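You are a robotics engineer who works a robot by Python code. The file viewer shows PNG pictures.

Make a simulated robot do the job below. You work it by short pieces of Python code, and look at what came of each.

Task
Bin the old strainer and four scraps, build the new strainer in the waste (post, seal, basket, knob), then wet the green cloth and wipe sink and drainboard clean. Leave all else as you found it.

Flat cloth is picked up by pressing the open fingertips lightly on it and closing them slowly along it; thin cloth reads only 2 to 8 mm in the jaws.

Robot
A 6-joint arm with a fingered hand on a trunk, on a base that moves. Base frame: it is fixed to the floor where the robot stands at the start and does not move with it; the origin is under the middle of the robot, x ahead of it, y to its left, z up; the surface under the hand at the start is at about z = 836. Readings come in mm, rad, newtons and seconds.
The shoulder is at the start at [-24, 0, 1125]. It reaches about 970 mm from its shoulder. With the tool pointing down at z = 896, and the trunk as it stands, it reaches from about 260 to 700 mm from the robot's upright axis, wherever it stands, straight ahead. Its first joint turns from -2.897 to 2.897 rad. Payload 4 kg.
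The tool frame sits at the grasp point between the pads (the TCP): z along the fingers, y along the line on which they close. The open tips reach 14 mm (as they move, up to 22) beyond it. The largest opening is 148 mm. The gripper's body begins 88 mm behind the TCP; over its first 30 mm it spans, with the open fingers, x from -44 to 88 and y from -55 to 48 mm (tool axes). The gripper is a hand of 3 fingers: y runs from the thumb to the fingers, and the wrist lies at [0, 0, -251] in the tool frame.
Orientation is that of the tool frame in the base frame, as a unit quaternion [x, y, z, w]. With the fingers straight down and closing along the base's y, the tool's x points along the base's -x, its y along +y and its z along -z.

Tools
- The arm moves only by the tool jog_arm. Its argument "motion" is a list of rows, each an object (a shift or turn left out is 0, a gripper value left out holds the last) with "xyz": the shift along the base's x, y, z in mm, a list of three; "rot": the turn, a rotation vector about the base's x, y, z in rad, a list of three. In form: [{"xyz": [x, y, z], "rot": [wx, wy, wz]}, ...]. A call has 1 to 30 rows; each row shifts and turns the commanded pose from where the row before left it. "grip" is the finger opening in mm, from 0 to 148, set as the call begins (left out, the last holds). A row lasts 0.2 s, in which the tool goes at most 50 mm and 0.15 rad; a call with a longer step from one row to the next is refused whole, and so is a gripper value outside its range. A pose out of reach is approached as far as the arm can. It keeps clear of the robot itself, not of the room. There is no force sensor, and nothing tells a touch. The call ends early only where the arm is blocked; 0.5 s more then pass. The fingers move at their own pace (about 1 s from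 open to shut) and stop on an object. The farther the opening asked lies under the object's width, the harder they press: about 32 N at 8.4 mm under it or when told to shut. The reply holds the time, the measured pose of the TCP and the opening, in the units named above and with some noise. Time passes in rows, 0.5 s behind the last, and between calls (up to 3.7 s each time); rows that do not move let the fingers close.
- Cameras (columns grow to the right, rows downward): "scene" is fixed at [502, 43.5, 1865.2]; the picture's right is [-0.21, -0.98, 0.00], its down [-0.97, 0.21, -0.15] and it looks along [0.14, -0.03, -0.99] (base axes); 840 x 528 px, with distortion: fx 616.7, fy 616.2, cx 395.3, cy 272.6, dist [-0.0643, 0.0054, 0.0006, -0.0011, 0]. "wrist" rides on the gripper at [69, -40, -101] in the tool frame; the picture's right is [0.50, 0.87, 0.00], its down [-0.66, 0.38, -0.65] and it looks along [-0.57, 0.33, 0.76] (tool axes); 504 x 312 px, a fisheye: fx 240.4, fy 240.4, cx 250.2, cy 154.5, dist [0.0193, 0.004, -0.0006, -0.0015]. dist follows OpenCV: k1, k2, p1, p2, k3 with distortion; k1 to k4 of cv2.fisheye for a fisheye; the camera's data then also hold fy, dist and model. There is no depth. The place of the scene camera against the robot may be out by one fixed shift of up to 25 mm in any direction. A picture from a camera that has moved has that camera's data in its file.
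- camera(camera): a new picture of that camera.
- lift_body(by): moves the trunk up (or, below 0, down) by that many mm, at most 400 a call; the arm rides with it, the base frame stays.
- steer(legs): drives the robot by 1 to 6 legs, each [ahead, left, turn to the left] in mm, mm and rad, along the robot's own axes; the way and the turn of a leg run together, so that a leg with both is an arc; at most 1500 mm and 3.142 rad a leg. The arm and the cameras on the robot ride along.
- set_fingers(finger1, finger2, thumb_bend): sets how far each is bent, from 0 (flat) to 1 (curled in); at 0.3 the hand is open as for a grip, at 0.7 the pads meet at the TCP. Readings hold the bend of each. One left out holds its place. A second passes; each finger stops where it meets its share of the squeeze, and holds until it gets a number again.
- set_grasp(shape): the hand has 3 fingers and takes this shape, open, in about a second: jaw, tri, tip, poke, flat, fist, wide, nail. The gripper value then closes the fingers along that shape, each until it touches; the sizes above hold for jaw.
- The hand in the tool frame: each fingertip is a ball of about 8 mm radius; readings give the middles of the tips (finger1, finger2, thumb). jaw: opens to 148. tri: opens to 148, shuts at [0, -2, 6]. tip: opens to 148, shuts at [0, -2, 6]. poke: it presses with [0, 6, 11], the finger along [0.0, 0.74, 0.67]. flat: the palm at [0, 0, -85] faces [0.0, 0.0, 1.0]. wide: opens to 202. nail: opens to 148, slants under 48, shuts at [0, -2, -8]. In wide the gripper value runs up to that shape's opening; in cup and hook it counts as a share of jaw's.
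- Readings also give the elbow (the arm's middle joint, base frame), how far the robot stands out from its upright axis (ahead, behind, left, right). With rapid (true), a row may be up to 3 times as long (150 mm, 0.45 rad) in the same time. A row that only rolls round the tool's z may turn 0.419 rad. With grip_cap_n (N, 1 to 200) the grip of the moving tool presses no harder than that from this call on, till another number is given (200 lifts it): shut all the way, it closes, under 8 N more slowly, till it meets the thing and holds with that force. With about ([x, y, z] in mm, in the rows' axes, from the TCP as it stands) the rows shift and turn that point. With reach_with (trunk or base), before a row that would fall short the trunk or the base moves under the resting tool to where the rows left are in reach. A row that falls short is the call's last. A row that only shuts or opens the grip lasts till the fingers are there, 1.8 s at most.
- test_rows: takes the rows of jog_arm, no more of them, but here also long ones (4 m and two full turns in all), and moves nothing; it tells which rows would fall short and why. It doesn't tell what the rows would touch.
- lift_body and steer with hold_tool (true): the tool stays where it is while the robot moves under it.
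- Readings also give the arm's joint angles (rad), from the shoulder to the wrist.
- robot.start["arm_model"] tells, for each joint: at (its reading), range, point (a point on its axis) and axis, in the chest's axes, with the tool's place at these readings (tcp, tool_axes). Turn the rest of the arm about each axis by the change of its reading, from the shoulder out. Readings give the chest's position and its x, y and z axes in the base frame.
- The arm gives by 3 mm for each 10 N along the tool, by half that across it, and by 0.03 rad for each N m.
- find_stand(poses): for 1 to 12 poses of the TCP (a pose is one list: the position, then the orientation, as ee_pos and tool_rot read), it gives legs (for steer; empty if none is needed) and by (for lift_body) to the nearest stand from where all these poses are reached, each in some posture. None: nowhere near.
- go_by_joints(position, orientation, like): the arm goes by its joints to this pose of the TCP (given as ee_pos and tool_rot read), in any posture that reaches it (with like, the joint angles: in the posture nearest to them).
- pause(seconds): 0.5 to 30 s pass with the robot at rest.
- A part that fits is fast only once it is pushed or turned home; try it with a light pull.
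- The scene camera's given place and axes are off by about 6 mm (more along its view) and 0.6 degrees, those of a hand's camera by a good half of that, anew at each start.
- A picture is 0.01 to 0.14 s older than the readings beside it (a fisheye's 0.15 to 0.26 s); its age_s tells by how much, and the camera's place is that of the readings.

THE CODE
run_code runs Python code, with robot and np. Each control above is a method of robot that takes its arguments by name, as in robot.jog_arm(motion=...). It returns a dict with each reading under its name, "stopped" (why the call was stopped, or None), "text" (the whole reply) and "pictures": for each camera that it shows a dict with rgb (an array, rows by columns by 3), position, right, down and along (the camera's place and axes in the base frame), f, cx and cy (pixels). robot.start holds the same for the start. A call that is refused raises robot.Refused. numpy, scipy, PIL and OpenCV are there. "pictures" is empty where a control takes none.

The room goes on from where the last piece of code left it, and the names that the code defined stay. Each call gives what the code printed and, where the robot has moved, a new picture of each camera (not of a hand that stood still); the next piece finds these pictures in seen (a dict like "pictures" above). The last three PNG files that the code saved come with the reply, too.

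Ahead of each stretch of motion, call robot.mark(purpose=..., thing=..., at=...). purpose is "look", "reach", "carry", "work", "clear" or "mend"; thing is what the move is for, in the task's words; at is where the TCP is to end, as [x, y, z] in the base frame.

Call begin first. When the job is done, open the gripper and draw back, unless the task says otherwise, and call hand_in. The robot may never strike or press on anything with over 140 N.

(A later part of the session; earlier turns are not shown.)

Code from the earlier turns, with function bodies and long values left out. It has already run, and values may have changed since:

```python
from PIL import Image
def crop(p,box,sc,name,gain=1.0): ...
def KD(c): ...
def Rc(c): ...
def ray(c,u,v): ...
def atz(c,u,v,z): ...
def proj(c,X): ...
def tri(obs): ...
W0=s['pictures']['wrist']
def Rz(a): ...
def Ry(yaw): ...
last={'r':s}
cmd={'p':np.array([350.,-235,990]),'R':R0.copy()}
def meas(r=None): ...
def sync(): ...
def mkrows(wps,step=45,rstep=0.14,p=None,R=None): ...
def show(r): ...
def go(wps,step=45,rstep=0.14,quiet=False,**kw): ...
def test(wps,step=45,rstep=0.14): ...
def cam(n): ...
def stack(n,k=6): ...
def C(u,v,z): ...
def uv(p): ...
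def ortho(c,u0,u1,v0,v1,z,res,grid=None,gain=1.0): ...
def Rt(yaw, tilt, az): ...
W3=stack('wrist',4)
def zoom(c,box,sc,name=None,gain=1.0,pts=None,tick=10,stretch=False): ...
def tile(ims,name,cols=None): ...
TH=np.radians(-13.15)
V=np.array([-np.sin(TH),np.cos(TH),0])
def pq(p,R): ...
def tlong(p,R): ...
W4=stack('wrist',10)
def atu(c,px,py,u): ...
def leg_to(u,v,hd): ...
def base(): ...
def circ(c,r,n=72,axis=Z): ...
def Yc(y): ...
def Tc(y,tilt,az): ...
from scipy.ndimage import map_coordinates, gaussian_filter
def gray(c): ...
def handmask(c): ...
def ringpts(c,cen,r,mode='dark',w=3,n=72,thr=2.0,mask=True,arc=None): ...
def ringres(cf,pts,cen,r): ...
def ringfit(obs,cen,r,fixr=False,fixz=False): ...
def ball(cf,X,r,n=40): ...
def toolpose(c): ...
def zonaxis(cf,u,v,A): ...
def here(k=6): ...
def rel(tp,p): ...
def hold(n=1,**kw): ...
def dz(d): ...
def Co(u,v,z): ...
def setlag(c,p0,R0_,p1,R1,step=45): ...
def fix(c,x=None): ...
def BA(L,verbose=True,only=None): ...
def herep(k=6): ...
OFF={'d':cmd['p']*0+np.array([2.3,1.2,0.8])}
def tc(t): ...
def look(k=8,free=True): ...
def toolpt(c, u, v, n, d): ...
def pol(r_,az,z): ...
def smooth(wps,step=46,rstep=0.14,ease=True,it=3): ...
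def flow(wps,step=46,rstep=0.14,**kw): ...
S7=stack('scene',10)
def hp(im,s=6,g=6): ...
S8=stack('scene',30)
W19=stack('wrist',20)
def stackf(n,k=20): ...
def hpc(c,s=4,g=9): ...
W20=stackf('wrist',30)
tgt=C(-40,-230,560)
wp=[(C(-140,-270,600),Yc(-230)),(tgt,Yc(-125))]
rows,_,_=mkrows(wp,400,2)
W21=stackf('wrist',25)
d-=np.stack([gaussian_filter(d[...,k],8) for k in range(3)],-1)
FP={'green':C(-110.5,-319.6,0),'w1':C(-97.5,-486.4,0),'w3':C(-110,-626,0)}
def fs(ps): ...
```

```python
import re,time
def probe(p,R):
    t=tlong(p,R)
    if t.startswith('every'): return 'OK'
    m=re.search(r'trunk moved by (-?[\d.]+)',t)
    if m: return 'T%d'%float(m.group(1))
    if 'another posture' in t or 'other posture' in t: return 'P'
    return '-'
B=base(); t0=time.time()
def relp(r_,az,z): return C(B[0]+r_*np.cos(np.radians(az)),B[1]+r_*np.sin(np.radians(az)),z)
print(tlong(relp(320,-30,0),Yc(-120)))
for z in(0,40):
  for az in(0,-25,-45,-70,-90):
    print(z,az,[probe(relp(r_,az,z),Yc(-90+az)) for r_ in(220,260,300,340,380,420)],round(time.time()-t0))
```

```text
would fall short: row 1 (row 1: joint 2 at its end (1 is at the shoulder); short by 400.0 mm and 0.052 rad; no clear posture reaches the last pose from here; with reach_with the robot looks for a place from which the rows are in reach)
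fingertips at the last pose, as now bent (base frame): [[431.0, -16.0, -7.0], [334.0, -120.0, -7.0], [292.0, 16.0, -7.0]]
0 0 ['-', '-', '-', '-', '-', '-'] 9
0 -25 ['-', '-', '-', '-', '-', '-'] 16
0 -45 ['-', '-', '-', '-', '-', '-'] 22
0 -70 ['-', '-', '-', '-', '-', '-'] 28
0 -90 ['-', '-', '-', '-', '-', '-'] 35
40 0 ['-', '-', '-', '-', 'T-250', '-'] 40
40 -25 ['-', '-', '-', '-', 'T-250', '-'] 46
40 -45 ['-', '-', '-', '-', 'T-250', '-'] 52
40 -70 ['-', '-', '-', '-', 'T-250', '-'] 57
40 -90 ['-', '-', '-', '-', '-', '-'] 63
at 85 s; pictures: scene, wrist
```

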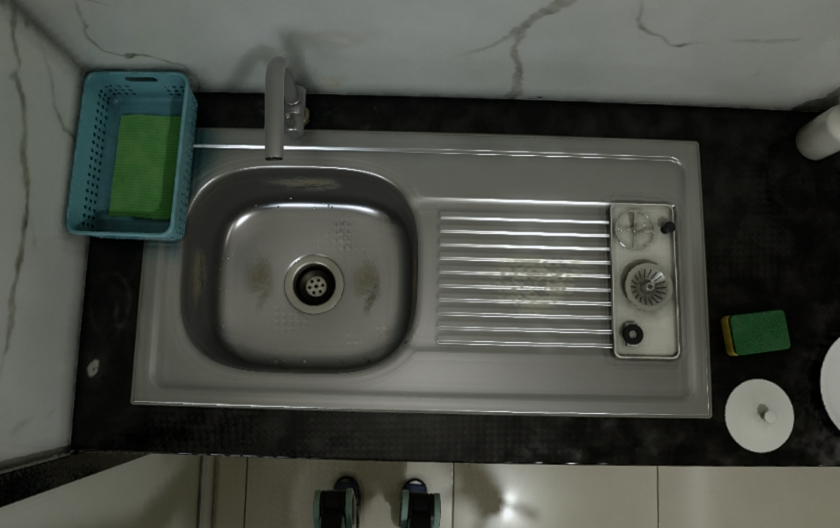

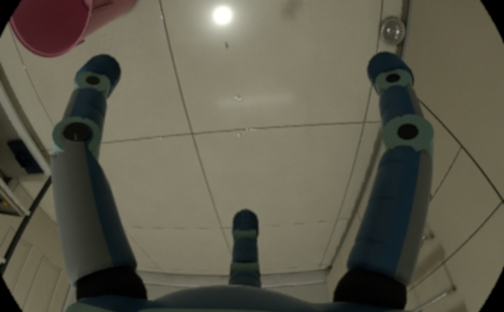

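```python
t0=time.time()
for z in(30,20,10):
  for az in(0,-40):
    print(z,az,[probe(relp(r_,az,z),Yc(-90+az)) for r_ in(345,355,365,375,390)],round(time.time()-t0))
print(tlong(relp(340,0,40),Yc(-90)))
print(tlong(relp(300,-30,100),Yc(-120)))
```

```text
30 0 ['-', 'T-250', 'T-250', 'T-250', 'T-250'] 3
30 -40 ['-', 'T-250', 'T-250', 'T-250', 'T-250'] 5
20 0 ['-', 'T-250', 'T-250', 'T-250', '-'] 9
20 -40 ['-', 'T-250', '-', '-', '-'] 12
10 0 ['-', '-', '-', '-', '-'] 17
10 -40 ['-', '-', '-', '-', '-'] 21
would fall short: row 1 (row 1: joint 6 at its end (1 is at the shoulder); short by 721.0 mm and 0.541 rad; no clear posture reaches the last pose from here; with reach_with the robot looks for a place from which the rows are in reach)
fingertips at the last pose, as now bent (base frame): [[506.0, 162.0, 33.0], [474.0, 23.0, 33.0], [370.0, 120.0, 33.0]]
would fall short: row 1 (row 1: joint 6 at its end (1 is at the shoulder); short by 494.0 mm and 0.087 rad; no clear posture reaches the last pose from here; with reach_with the robot looks for a place from which the rows are in reach)
fingertips at the last pose, as now bent (base frame): [[416.0, -2.0, 93.0], [319.0, -106.0, 93.0], [278.0, 30.0, 93.0]]
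at 85 s; pictures: scene, wrist
```

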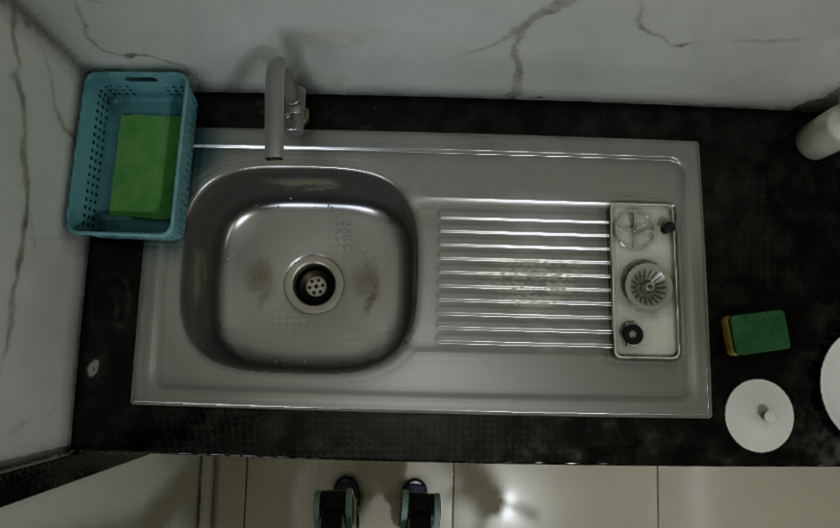

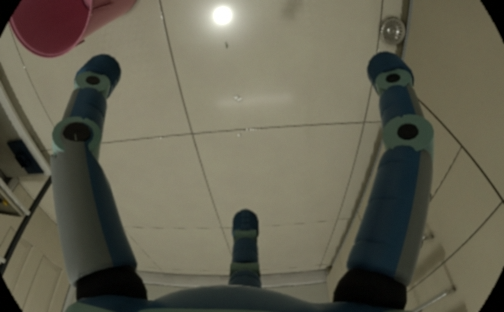

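```python
c=fix(W0); d=ray(c,484,6); o=c['position']
for y in(100,200,300,365): print(y,o+d*(y-o[1])/d[1])
tile([zoom(W3,(0,0,140,312),3,gain=1.4,tick=20),zoom(W4,(0,0,140,312),3,gain=1.4,tick=20),zoom(W20,(180,120,340,312),4.8,gain=1.5,tick=20)],'a.png')
c=fix(W20)
def atv(c,px,py,v):
    d=ray(c,px,py); o=c['position']; return o+d*(v-o@V)/(d@V)
print('knee',uv(atv(c,210,228,85)),'ankle',uv(atv(c,242,144,80)))
print('door bottom edge / plinth',[uv(atu(c,*q,352)) for q in[(160,162),(158,165),(156,168)]],uv(atz(c,163,158,0)))
zoom(W20,(135,135,195,195),12,'b.png',1.4,tick=5)
```

```text
100 [  6.1 100.  710.2]
200 [-68.2 200.  607.6]
300 [-142.6  300.   504.9]
365 [-190.9  365.   438.2]
knee [166.9  85.  360.8] ankle [51.3 80.  48.8]
door bottom edge / plinth [array([352. , -52.4,  76.6]), array([352. , -55.8,  96.8]), array([352. , -59.2, 116.4])] [395.1 -25.5   0. ]
at 85 s; pictures: b.png
```

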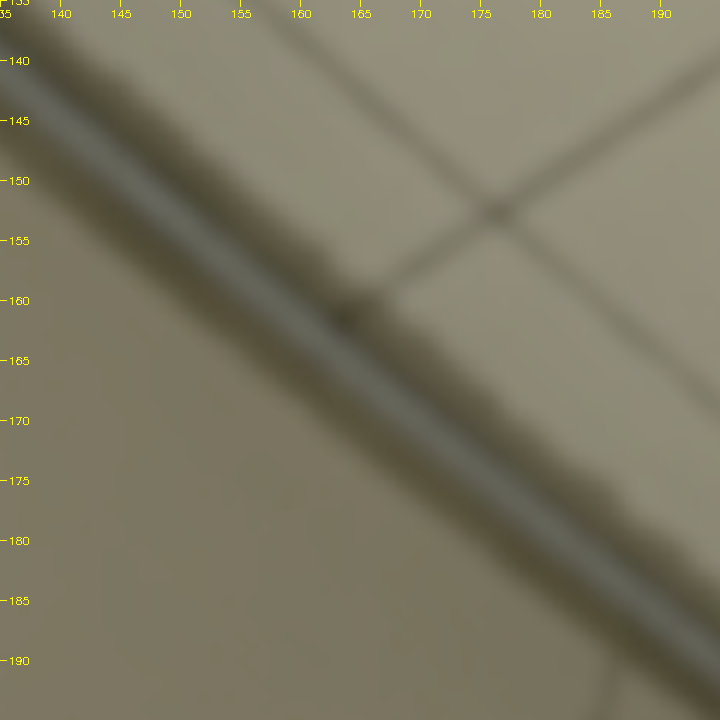

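View /workdir/runs/start0/a.png

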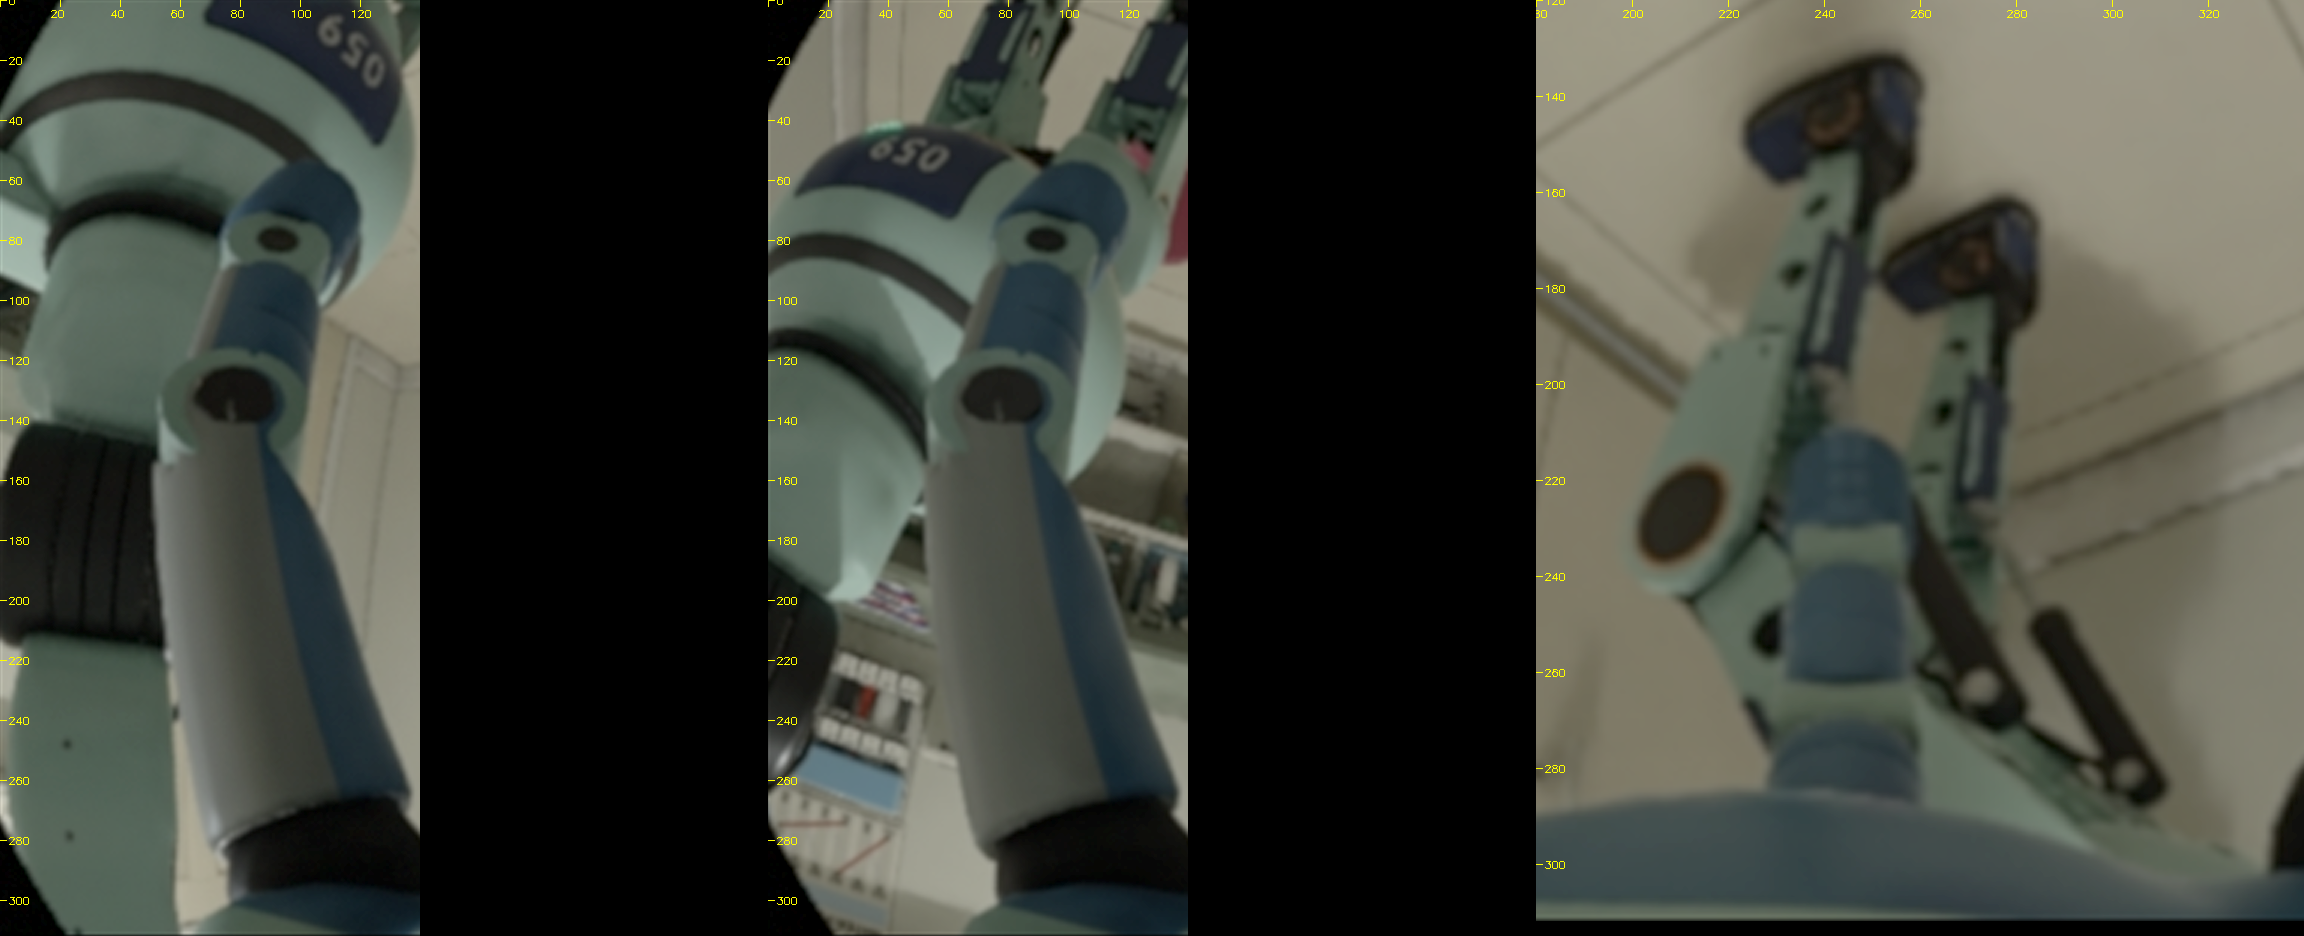

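```python
lg=leg_to(-75,45,-90); print(lg)
robot.mark(purpose='mend',thing='scraps',at=list(C(-110,-320,0)))
r=robot.steer(legs=[lg]); last['r']=r; sync(); print(r['text']); print(base(),uv(cmd['p']))
last['r']=robot.pause(seconds=0.5)
S9=stackf('scene',20); W22=stackf('wrist',15)
tile([zoom(S9,(190,450,660,528),3,gain=1.3,tick=20),zoom(hpc(S9),(190,450,660,528),3,tick=20)],'a.png',1)
zoom(hpc(W22),(0,0,504,290),2.8,'b.png',tick=20)
```

```text
[4.915744670071325, -242.67791103675967, -1.5703071234321508]
clock: 94.7
ee_pos: [-457.9, 258.0, 558.8]
tool_rot: [0.922, -0.387, -0.001, -0.002]
opening: 147.2
shape: tri
bend: [0.3, 0.3, 0.3]
fingertips: [[70.5, 41.0, 6.5], [-70.8, 40.7, 6.1], [0.0, -81.6, 6.5]]
joint angles: [1.689, 1.424, 0.0, 1.656, 1.049, 0.148, -2.124]
elbow: [-409.6, 194.9, 1146.5]
trunk travel left (down, up): [-275.0, 42.0]
robot x, y, heading: [-49.7, 63.1, -1.763]
stands out: [260.0, 278.0, 365.0, 524.0]
chest position: [-44.5, 114.4, 1129.5]
chest axes: [[-0.1838, -0.974, -0.1322], [0.9827, -0.1854, 0.0003], [-0.0248, -0.1299, 0.9912]]
stopped in leg 1: the robot was blocked; the commanded pose is now the measured one
[-62.8  50.1 -87.9] [-504.6  147.1  558.8]
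at 95 s; pictures: scene, wrist, a.png, b.png
```

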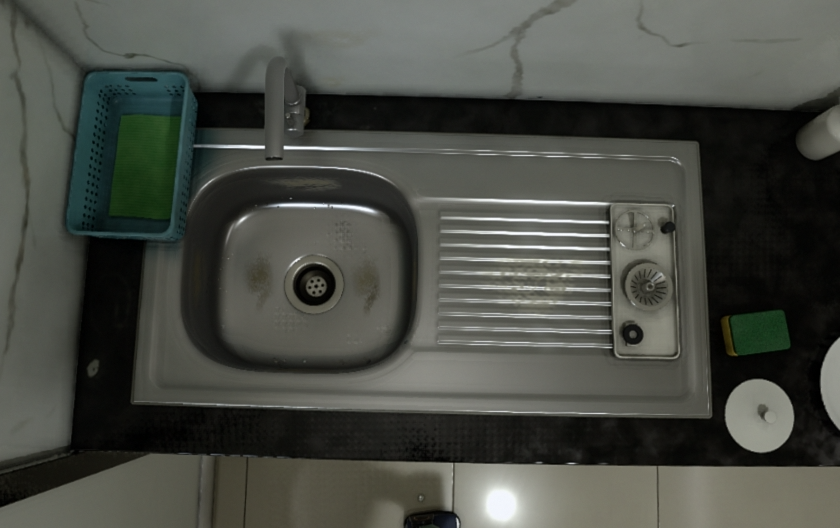

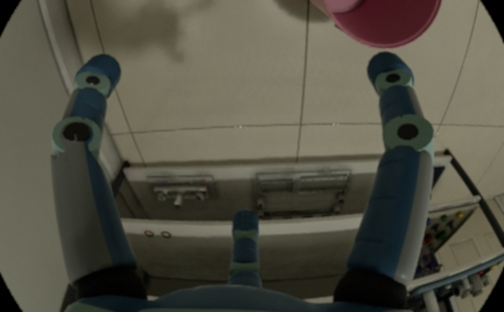

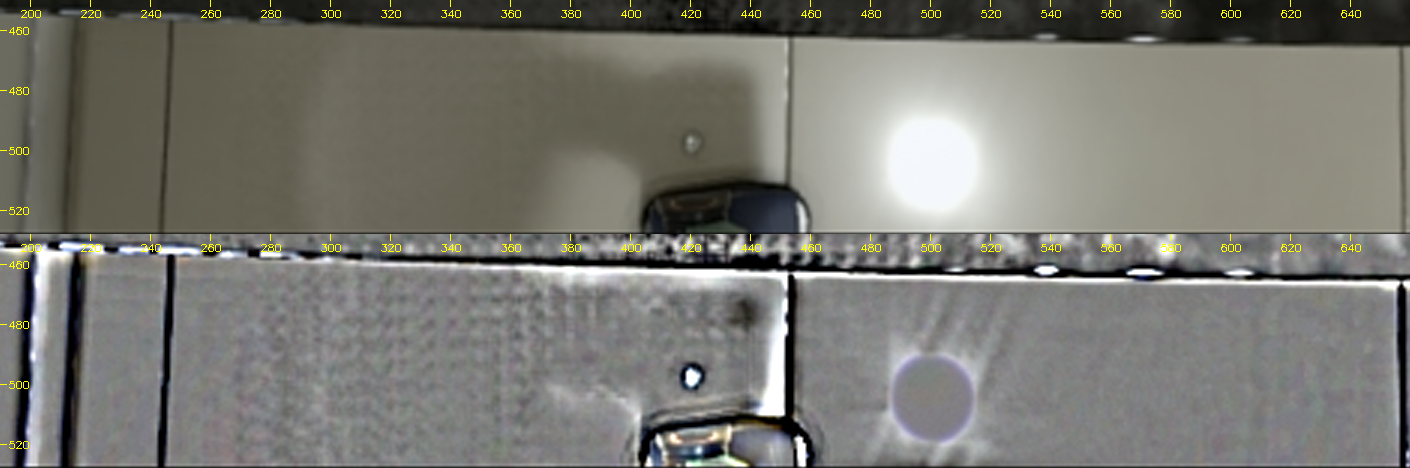

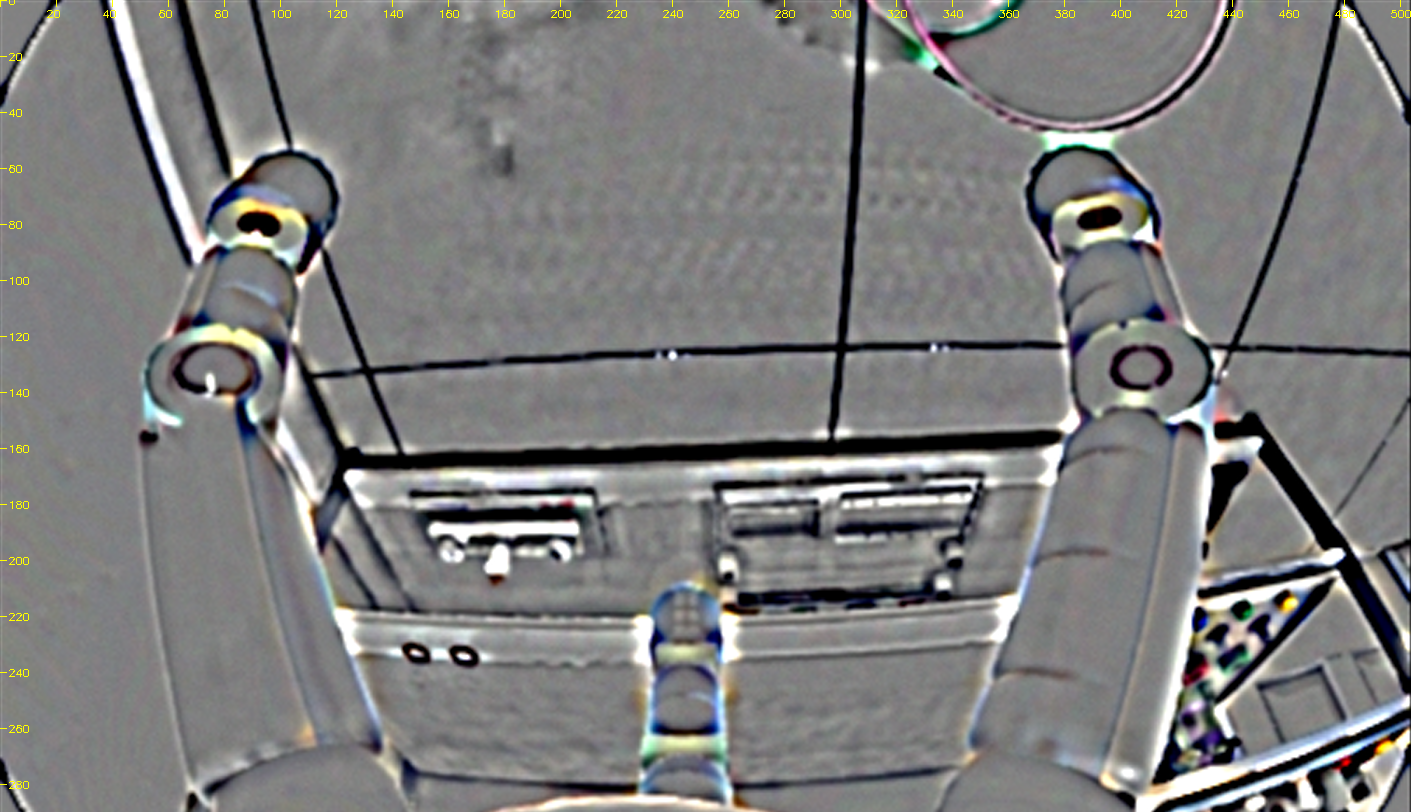

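```python
FP['w2']=atz(fix(S9),420.7,497.5,4); print('w2',uv(FP['w2']))
def rimpts(c,cen,r):
    a=c['rgb'].astype(float); red=(a[...,0]-a[...,1])/(a.sum(2)+20)*600
    d=dict(c); d['rgb']=np.repeat(np.clip(red+60,0,255)[...,None],3,2).astype(np.uint8); M=handmask(c)
    pts=ringpts(d,cen,r,mode='down',w=14,thr=25,mask=False)
    return np.array([q for q in pts if not M[int(q[1]),int(q[0])]])
BIN=C(-408,-85,280)
ob=[(c,rimpts(c,BIN,115)) for c in(W19,W20,W21)]
BIN,rB=ringfit(ob,BIN,115); ringfit([(W22,rimpts(W22,BIN,rB))],BIN,rB,fixr=True,fixz=True)
tile([zoom(c,(0,0,504,170),2.2,pts=proj(fix(c),circ(BIN,rB,120)),tick=40) for c in(W19,W20,W22)],'a.png',1)
B=base()
wp=[(relp(450,-160,560),Yc(-215)),(relp(450,-125,540),Yc(-200)),(relp(430,-98,520),Yc(-180))]
rows,_,_=mkrows(wp,400,2); print(robot.test_rows(motion=rows)['text'])
```

```text
w2 [101.7  85.1   4. ]
ring [-411.1  -82.1  266.2] r 119.25 rms 2.34 [40, 42, 27]
ring [-409.5  -83.5  266.2] r 119.25 rms 0.76 [29]
every row is in reach
fingertips at the last pose, as now bent (base frame): [[-146.0, -394.0, 514.0], [-284.0, -362.0, 515.0], [-186.0, -258.0, 514.0]]
at 95 s; pictures: scene, wrist, a.png
```

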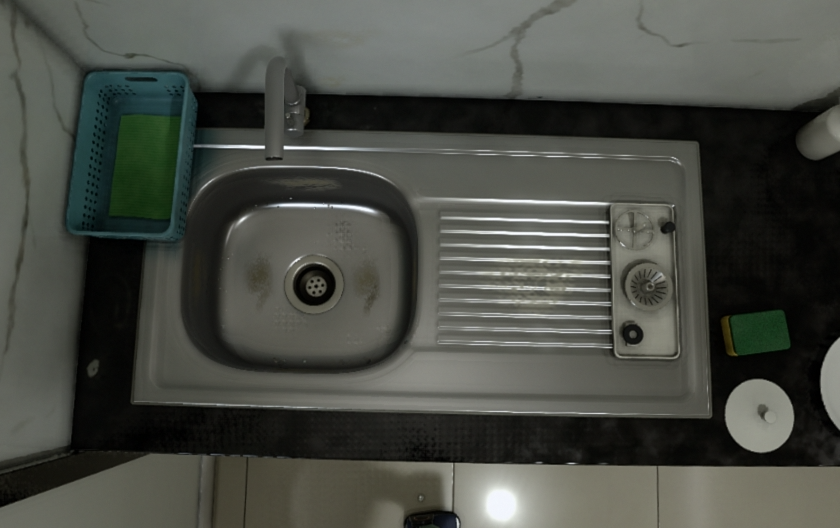

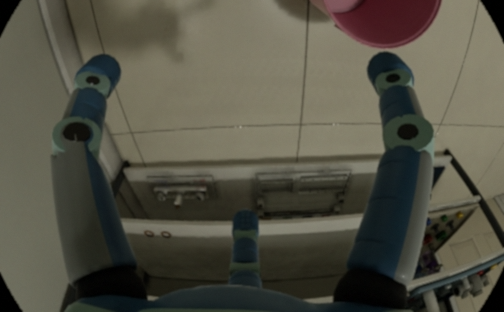

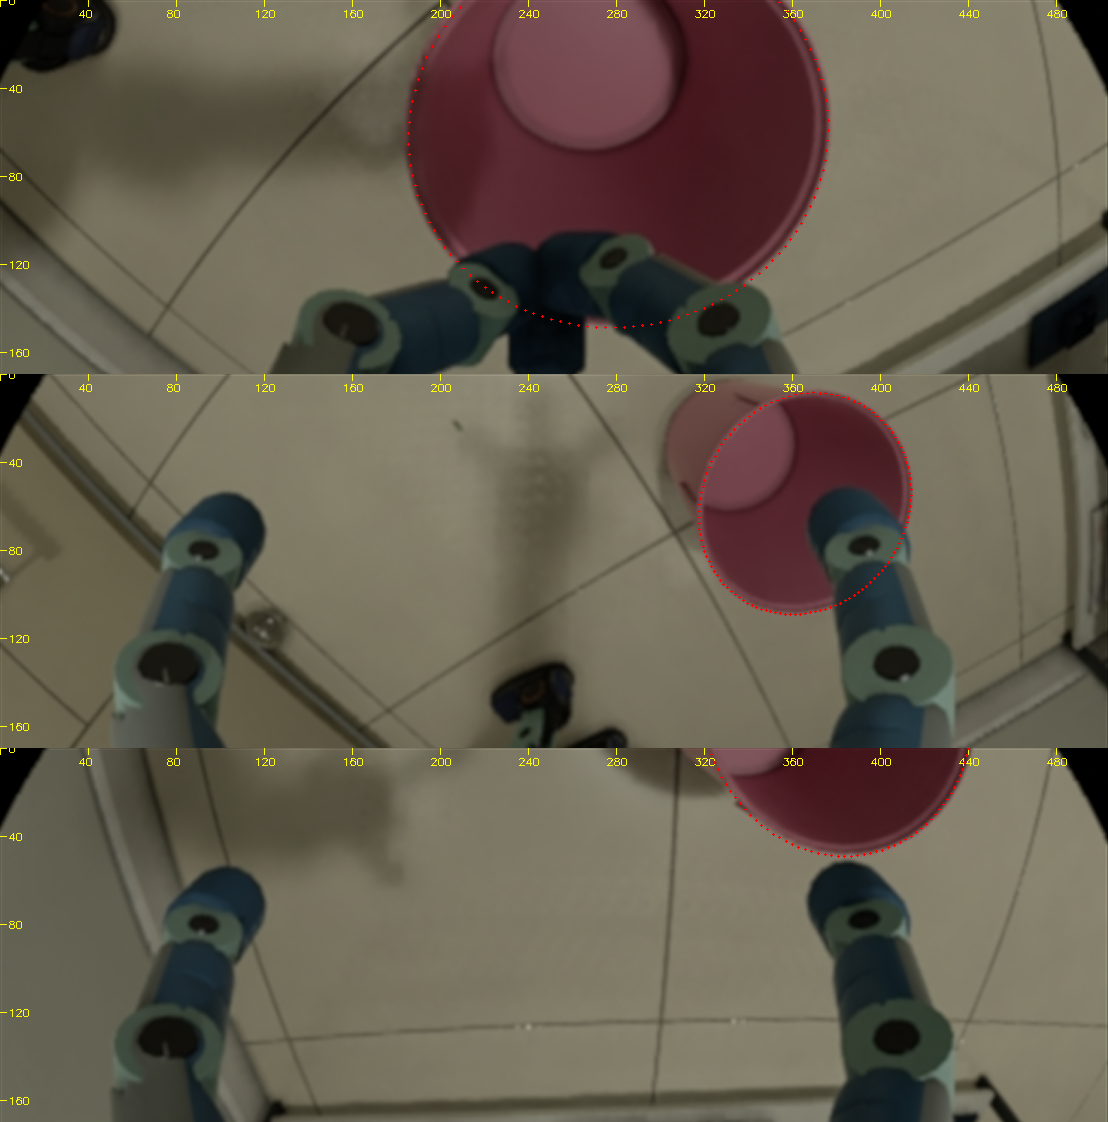

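```python
BIN=C(-411,-82,266)
wp=[(relp(450,-160,560),Yc(-225)),(relp(450,-125,540),Yc(-218)),(relp(430,-98,500),Yc(-210))]
robot.mark(purpose='mend',thing='scraps',at=list(FP['green']))
r=robot.set_grasp(shape='nail'); last['r']=r
r=flow(wp,grip=24,grip_cap_n=200)
r=robot.lift_body(by=-275); last['r']=r; sync(); print(r['text']); print(base(),uv(cmd['p']))
for z in(0,-5,-10): print(z,tlong(FP['green']+[0,0,z],Yc(-210)).split('fingertips')[0])
```

```text
t 100.7 pos [-205.4 -338.5  500.8] err [-0.5 -0.7  0.8] rerr [-0.  -0.1 -0.3] open 23.5 stopped None 
   q [0.154, 1.433, 0.0, 1.47, 0.204, 0.11, 0.216] base [-49.6, 63.1, -1.763] trunk [-275.0, 42.0] elbow [-173.7, -269.6, 1089.2]
clock: 104.4
ee_pos: [-206.2, -337.7, 226.9]
tool_rot: [0.929, -0.37, 0.001, 0.0]
opening: 23.5
shape: nail
bend: [0.69, 0.69, 0.57]
fingertips: [[17.2, 10.9, -8.6], [-16.5, 9.7, -7.4], [0.1, -19.4, -7.6]]
joint angles: [0.147, 1.314, 0.0, 1.513, 0.487, 0.08, -0.054]
elbow: [-175.2, -284.4, 819.3]
trunk travel left (down, up): [0.0, 317.0]
robot x, y, heading: [-49.6, 63.2, -1.763]
stands out: [488.0, 307.0, 365.0, 260.0]
chest position: [-46.6, 100.6, 858.5]
chest axes: [[-0.1799, -0.9534, -0.2423], [0.9827, -0.1854, 0.0], [-0.0449, -0.2381, 0.9702]]
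[-62.7  50.3 -87.9] [-124.  -375.8  226.9]
0 every row is in reach

-5 would fall short: row 1 (row 1: joint 2 at its end (1 is at the shoulder); short by 4.0 mm and 0.0 rad; no clear posture reaches the last pose from here; with reach_with the robot looks for a place from which the rows are in reach)

-10 would fall short: row 1 (row 1: joint 2 at its end (1 is at the shoulder); short by 10.0 mm and 0.0 rad; no clear posture reaches the last pose from here; with reach_with the robot looks for a place from which the rows are in reach)
at 104 s; pictures: scene, wrist
```

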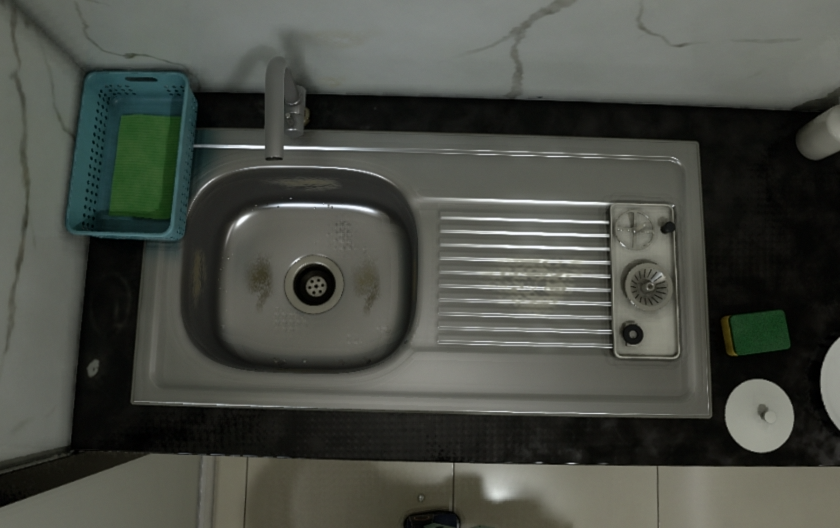

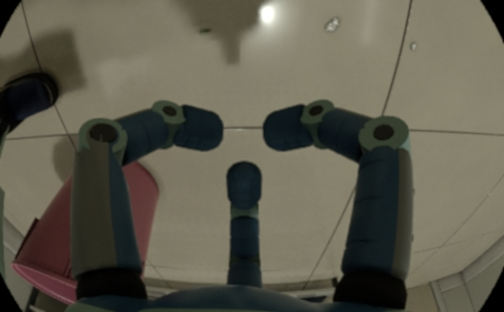

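```python
OFF['d']=np.zeros(3)
p,R,W23=look(10)
tile([zoom(W23,(u-15,v-15,u+15,v+15),12,gain=1.2,tick=5) for u,v in[(205,30),(332,25),(413,46)]],'b.png')
for n,q in dict(green=(205.3,30.3),w1=(332,24.5),w3=(413.5,46.5)).items(): FP[n]=atz(fix(W23),*q,2.5); print(n,uv(FP[n]))
G=FP['green']
wp=[(tc(np.r_[G[:2]+[-3,-20],100]),None),(tc(np.r_[G[:2],22]),None)]
r=flow(wp,step=40,grip_cap_n=5)
p,R,W24=look(8)
zoom(W24,(150,50,340,210),5,'a.png',1.3,pts=proj(fix(W24),np.array([G,np.r_[p[:2],2]])))
```

```text
at [-123.1 -375.8  225.2] off [-0.9  0.3  1.7]
green [-107.1 -322.1    2.5]
w1 [ -95.1 -490.8    2.5]
w3 [-107.8 -631.1    2.5]
t 106.7 pos [-175.7 -288.6   23.1] err [ 2.8  0.4 -0.6] rerr [-0.  -0.1  0. ] open 23.5 stopped None 
   q [0.11, 1.93, 0.0, 0.803, 0.171, 0.169, 0.295] base [-49.6, 63.1, -1.763] trunk [0.0, 317.0] elbow [-140.6, -202.4, 607.6]
at [-107.2 -320.6   21.5] off [-1.1 -1.2  2.2]
at 107 s; pictures: scene, wrist, b.png, a.png
```

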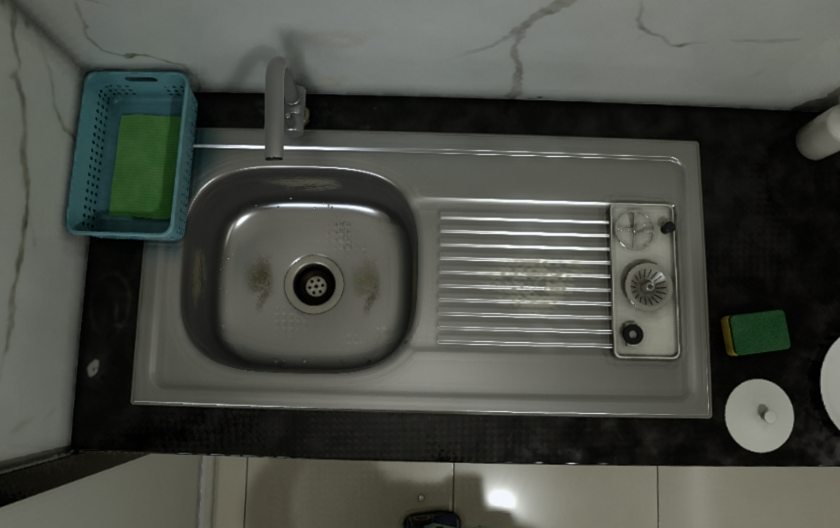

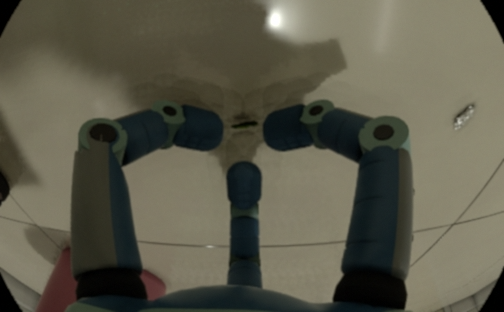

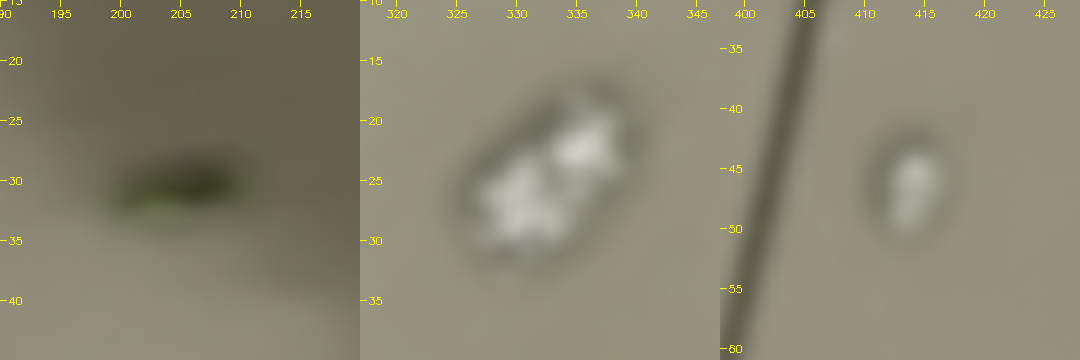

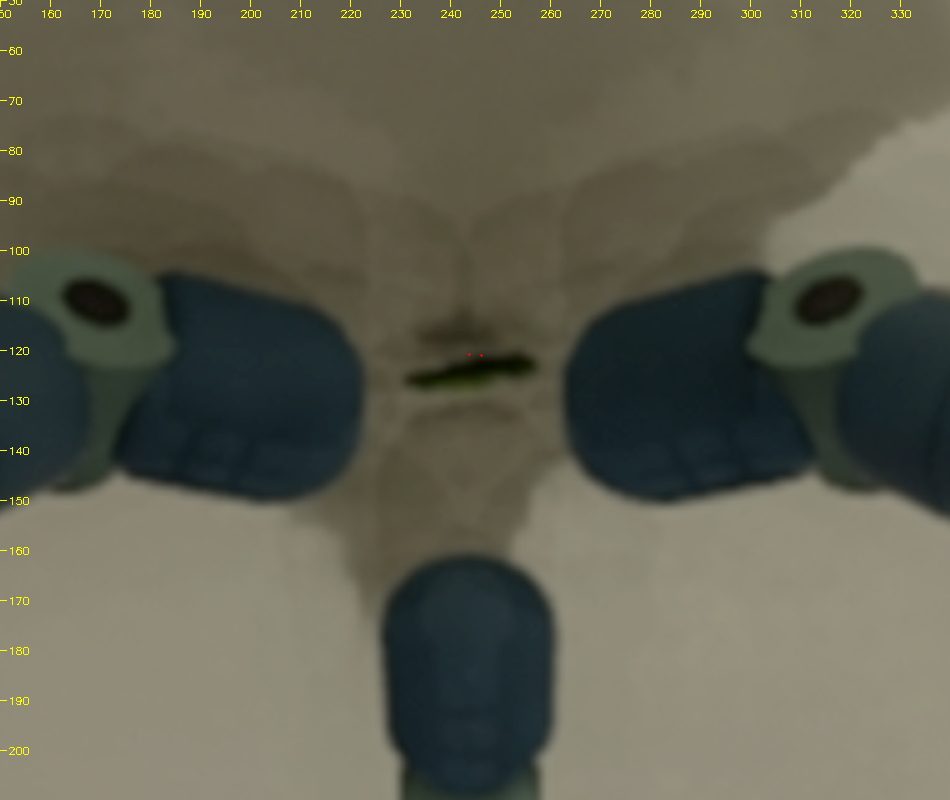

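```python
print(uv(tri([(fix(W23),204.5,30.8),(fix(W24),244.3,124.3)])[0]),uv(atz(fix(W24),244.3,124.3,2)))
G=atz(fix(W24),244.3,124.3,2.5)
r=go([(tc(np.r_[G[:2],5]),None,16),(tc(np.r_[G[:2],-1.5]),None,4)]); print(r['fingertips'])
r=hold(3,grip=0); show(r); print(r['fingertips'])
a=cam('wrist')
r=go([(tc(np.r_[G[:2],16]),None,8),(tc(np.r_[G[:2]+[-3,-6],45]),None,30)]); print(r['fingertips'])
p,R,b=look(6)
tile([zoom(x,(180,70,310,200),5,gain=1.7) for x in(a,b)],'a.png')
```

```text
[-107.3 -321.2    5.6] [-109.8 -320.9    2. ]
t 108.5 pos [-179.6 -289.2   -0.1] err [ 1.1 -0.4 -0.8] rerr [-0.  0.  0.] open 23.4 stopped None 
   q [0.115, 2.058, 0.0, 0.571, 0.112, 0.272, 0.353] base [-49.6, 63.1, -1.763] trunk [0.0, 317.0] elbow [-133.8, -168.7, 574.1]
[[17.2, 10.9, -8.6], [-16.5, 9.7, -7.4], [0.1, -19.4, -7.6]]
t 109.7 pos [-179.7 -289.2   -0.2] err [ 1.  -0.4 -0.9] rerr [-0.  0.  0.] open 4.7 stopped None 
   q [0.115, 2.058, 0.0, 0.569, 0.112, 0.271, 0.353] base [-49.7, 63.1, -1.763] trunk [0.0, 317.0] elbow [-133.8, -168.7, 574.1]
[[8.9, 4.6, -7.5], [-9.1, 4.6, -6.9], [0.0, -9.6, -9.5]]
t 111.2 pos [-183.3 -293.9   44.6] err [ 0.4  0.9 -2.6] rerr [-0.  0.  0.] open 4.3 stopped None 
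   q [0.119, 1.841, 0.0, 0.93, 0.244, 0.129, 0.215] base [-49.6, 63.1, -1.763] trunk [0.0, 317.0] elbow [-148.7, -219.8, 633.5]
[[8.0, 3.9, -8.4], [-8.3, 4.2, -7.7], [-0.4, -9.0, -8.4]]
at [-112.5 -328.9   44. ] off [ 0.7 -0.   3.1]
at 112 s; pictures: scene, wrist, a.png
```

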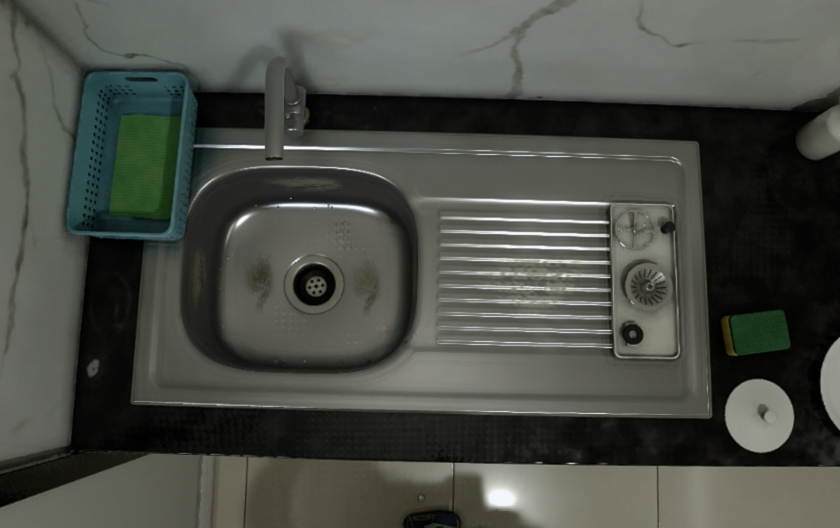

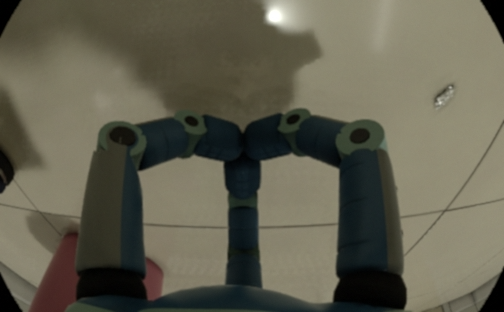

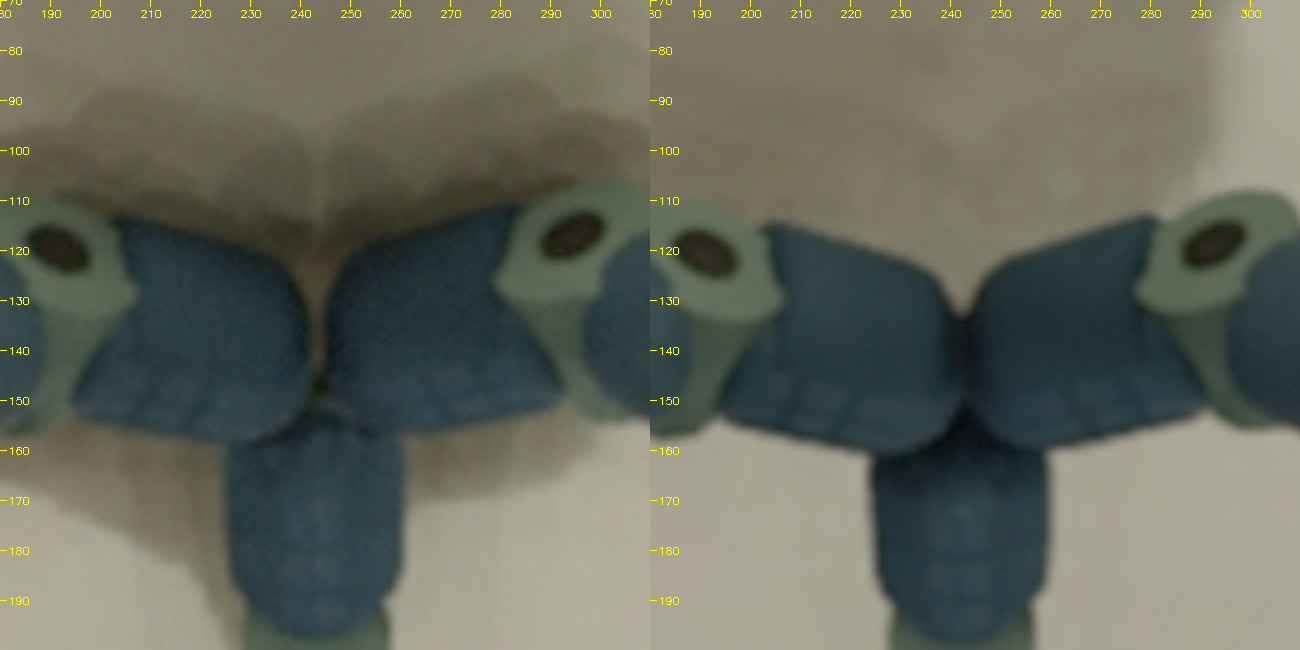

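```python
B=base()
wp=[(relp(440,-100,200),Yc(-210)),(relp(460,-112,340),Yc(-215)),(relp(440,-140,350),Yc(-240)),(BIN+[0,0,70],Yc(-262)),(BIN+[0,0,-25],Yc(-262))]
sm=smooth(wp,40); rows,_,_=mkrows(sm,50,0.15); print(len(rows),robot.test_rows(motion=rows)['text'])
robot.mark(purpose='carry',thing='scraps',at=list(BIN+[0,0,-25]))
r=flow(wp,40); print(r['fingertips'])
```

```text
20 every row is in reach
fingertips at the last pose, as now bent (base frame): [[-423.0, 6.0, 249.0], [-421.0, 23.0, 248.0], [-409.0, 13.0, 249.0]]
t 116.1 pos [-418.1   13.8  239.6] err [ 0.8  0.1 -1.4] rerr [0. 0. 0.] open 4.1 stopped None 
   q [1.03, 1.398, 0.0, 1.761, 2.178, 0.255, -1.738] base [-49.6, 63.1, -1.763] trunk [0.0, 317.0] elbow [-404.5, -60.6, 830.1]
[[8.0, 3.9, -8.4], [-8.1, 4.0, -7.8], [0.0, -10.4, -7.8]]
at 116 s; pictures: scene, wrist
```

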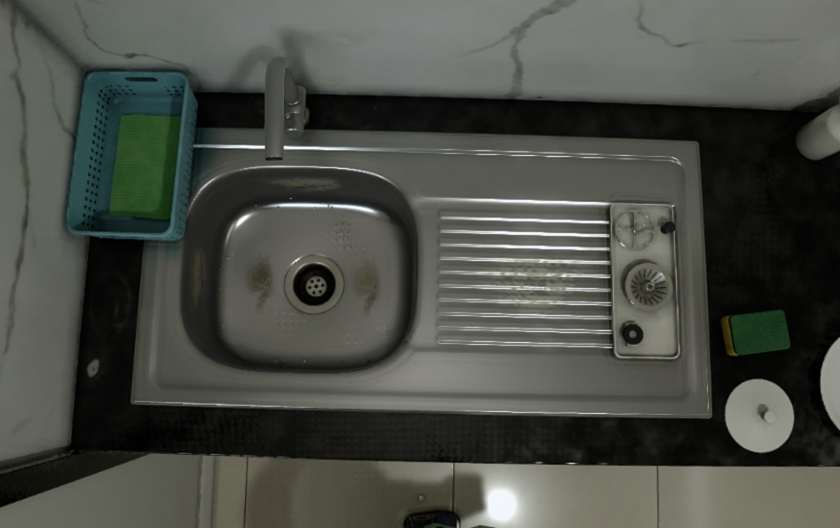

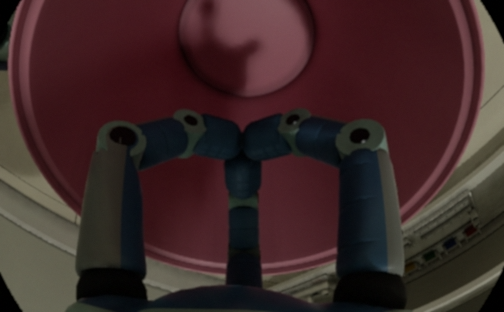

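```python
robot.mark(purpose='clear',thing='scraps',at=list(BIN+[0,0,70]))
r=hold(1,grip=30,grip_cap_n=200)
p,R,b=look(8)
zoom(b,(150,0,350,130),6,'a.png',1.4)
```

```text
at [-410.9  -82.9  239.5] off [0.1 0.9 1.5]
at 118 s; pictures: scene, wrist, a.png
```

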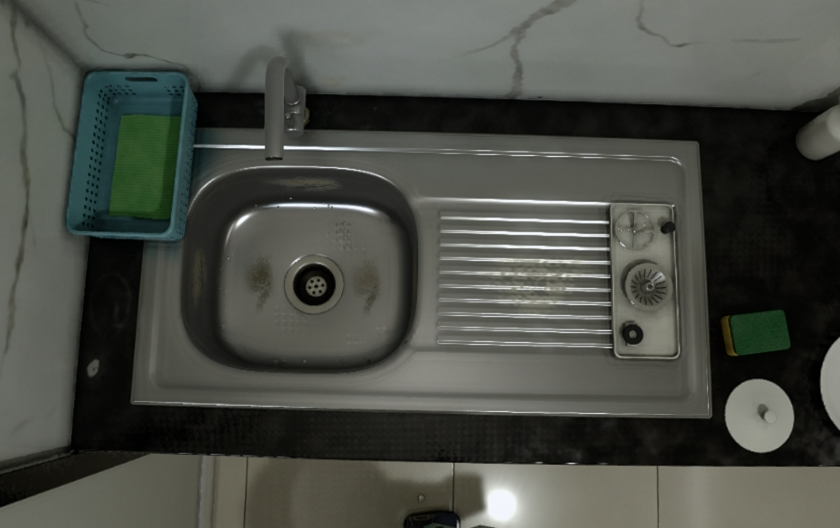

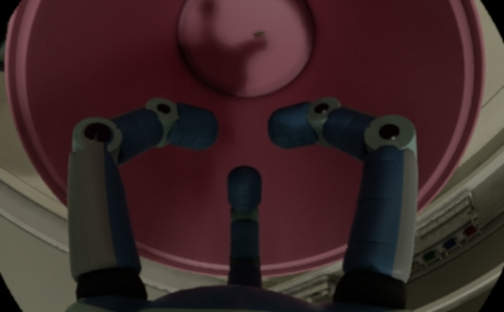

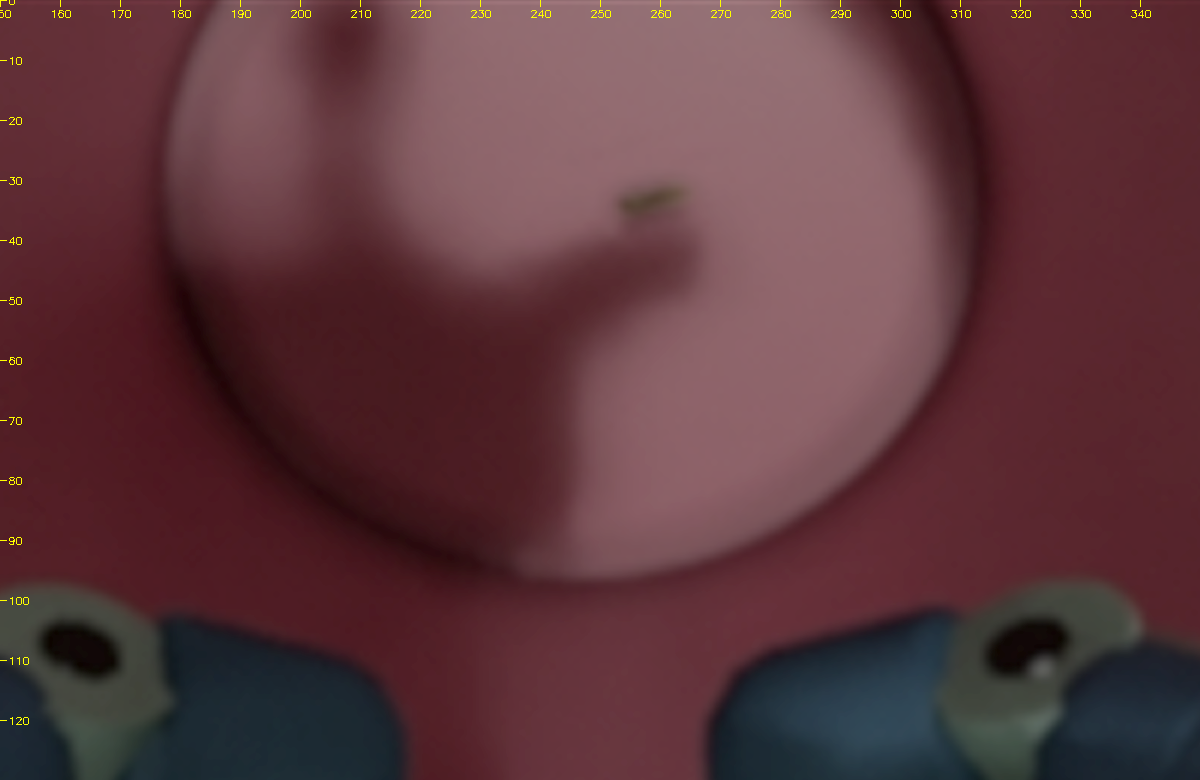

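```python
B=base(); h=np.radians(B[2])
def rb(a,l,z): return C(B[0]+a*np.cos(h)-l*np.sin(h),B[1]+a*np.sin(h)+l*np.cos(h),z)
for a,l in[(225,75),(300,75),(375,150)]:
    print(a,l,uv(rb(a,l,0)),fs([pq(rb(a+375,l,45),Yc(-200)),pq(rb(a+325,l+190,60),Yc(-180)),pq(rb(a+325,l-190,60),Yc(-220))]))
for az in(0,20,35):
  print(az,[(r_,z,tlong(relp(r_,B[2]+az,z),Yc(-200+az)).split('fingertips')[0][:75].replace('would fall short: row 1 (row 1:','').strip()) for r_,z in[(335,-3),(350,-3),(365,-3)]])
```

```text
225 75 [  20.6 -171.9    0. ] None
300 75 [  23.4 -246.9    0. ] None
375 150 [ 101.1 -319.     0. ] None
0 [(335, -3, "the arm would meet the robot's body; short"), (350, -3, "the arm would meet the robot's body; short"), (365, -3, "the arm would meet the robot's body; short")]
20 [(335, -3, "the arm would meet the robot's body; short"), (350, -3, "the arm would meet the robot's body; short"), (365, -3, "the arm would meet the robot's body; short")]
35 [(335, -3, "the arm would meet the robot's body; short"), (350, -3, "the arm would meet the robot's body; short"), (365, -3, "the arm would meet the robot's body; short")]
at 118 s; pictures: scene, wrist
```

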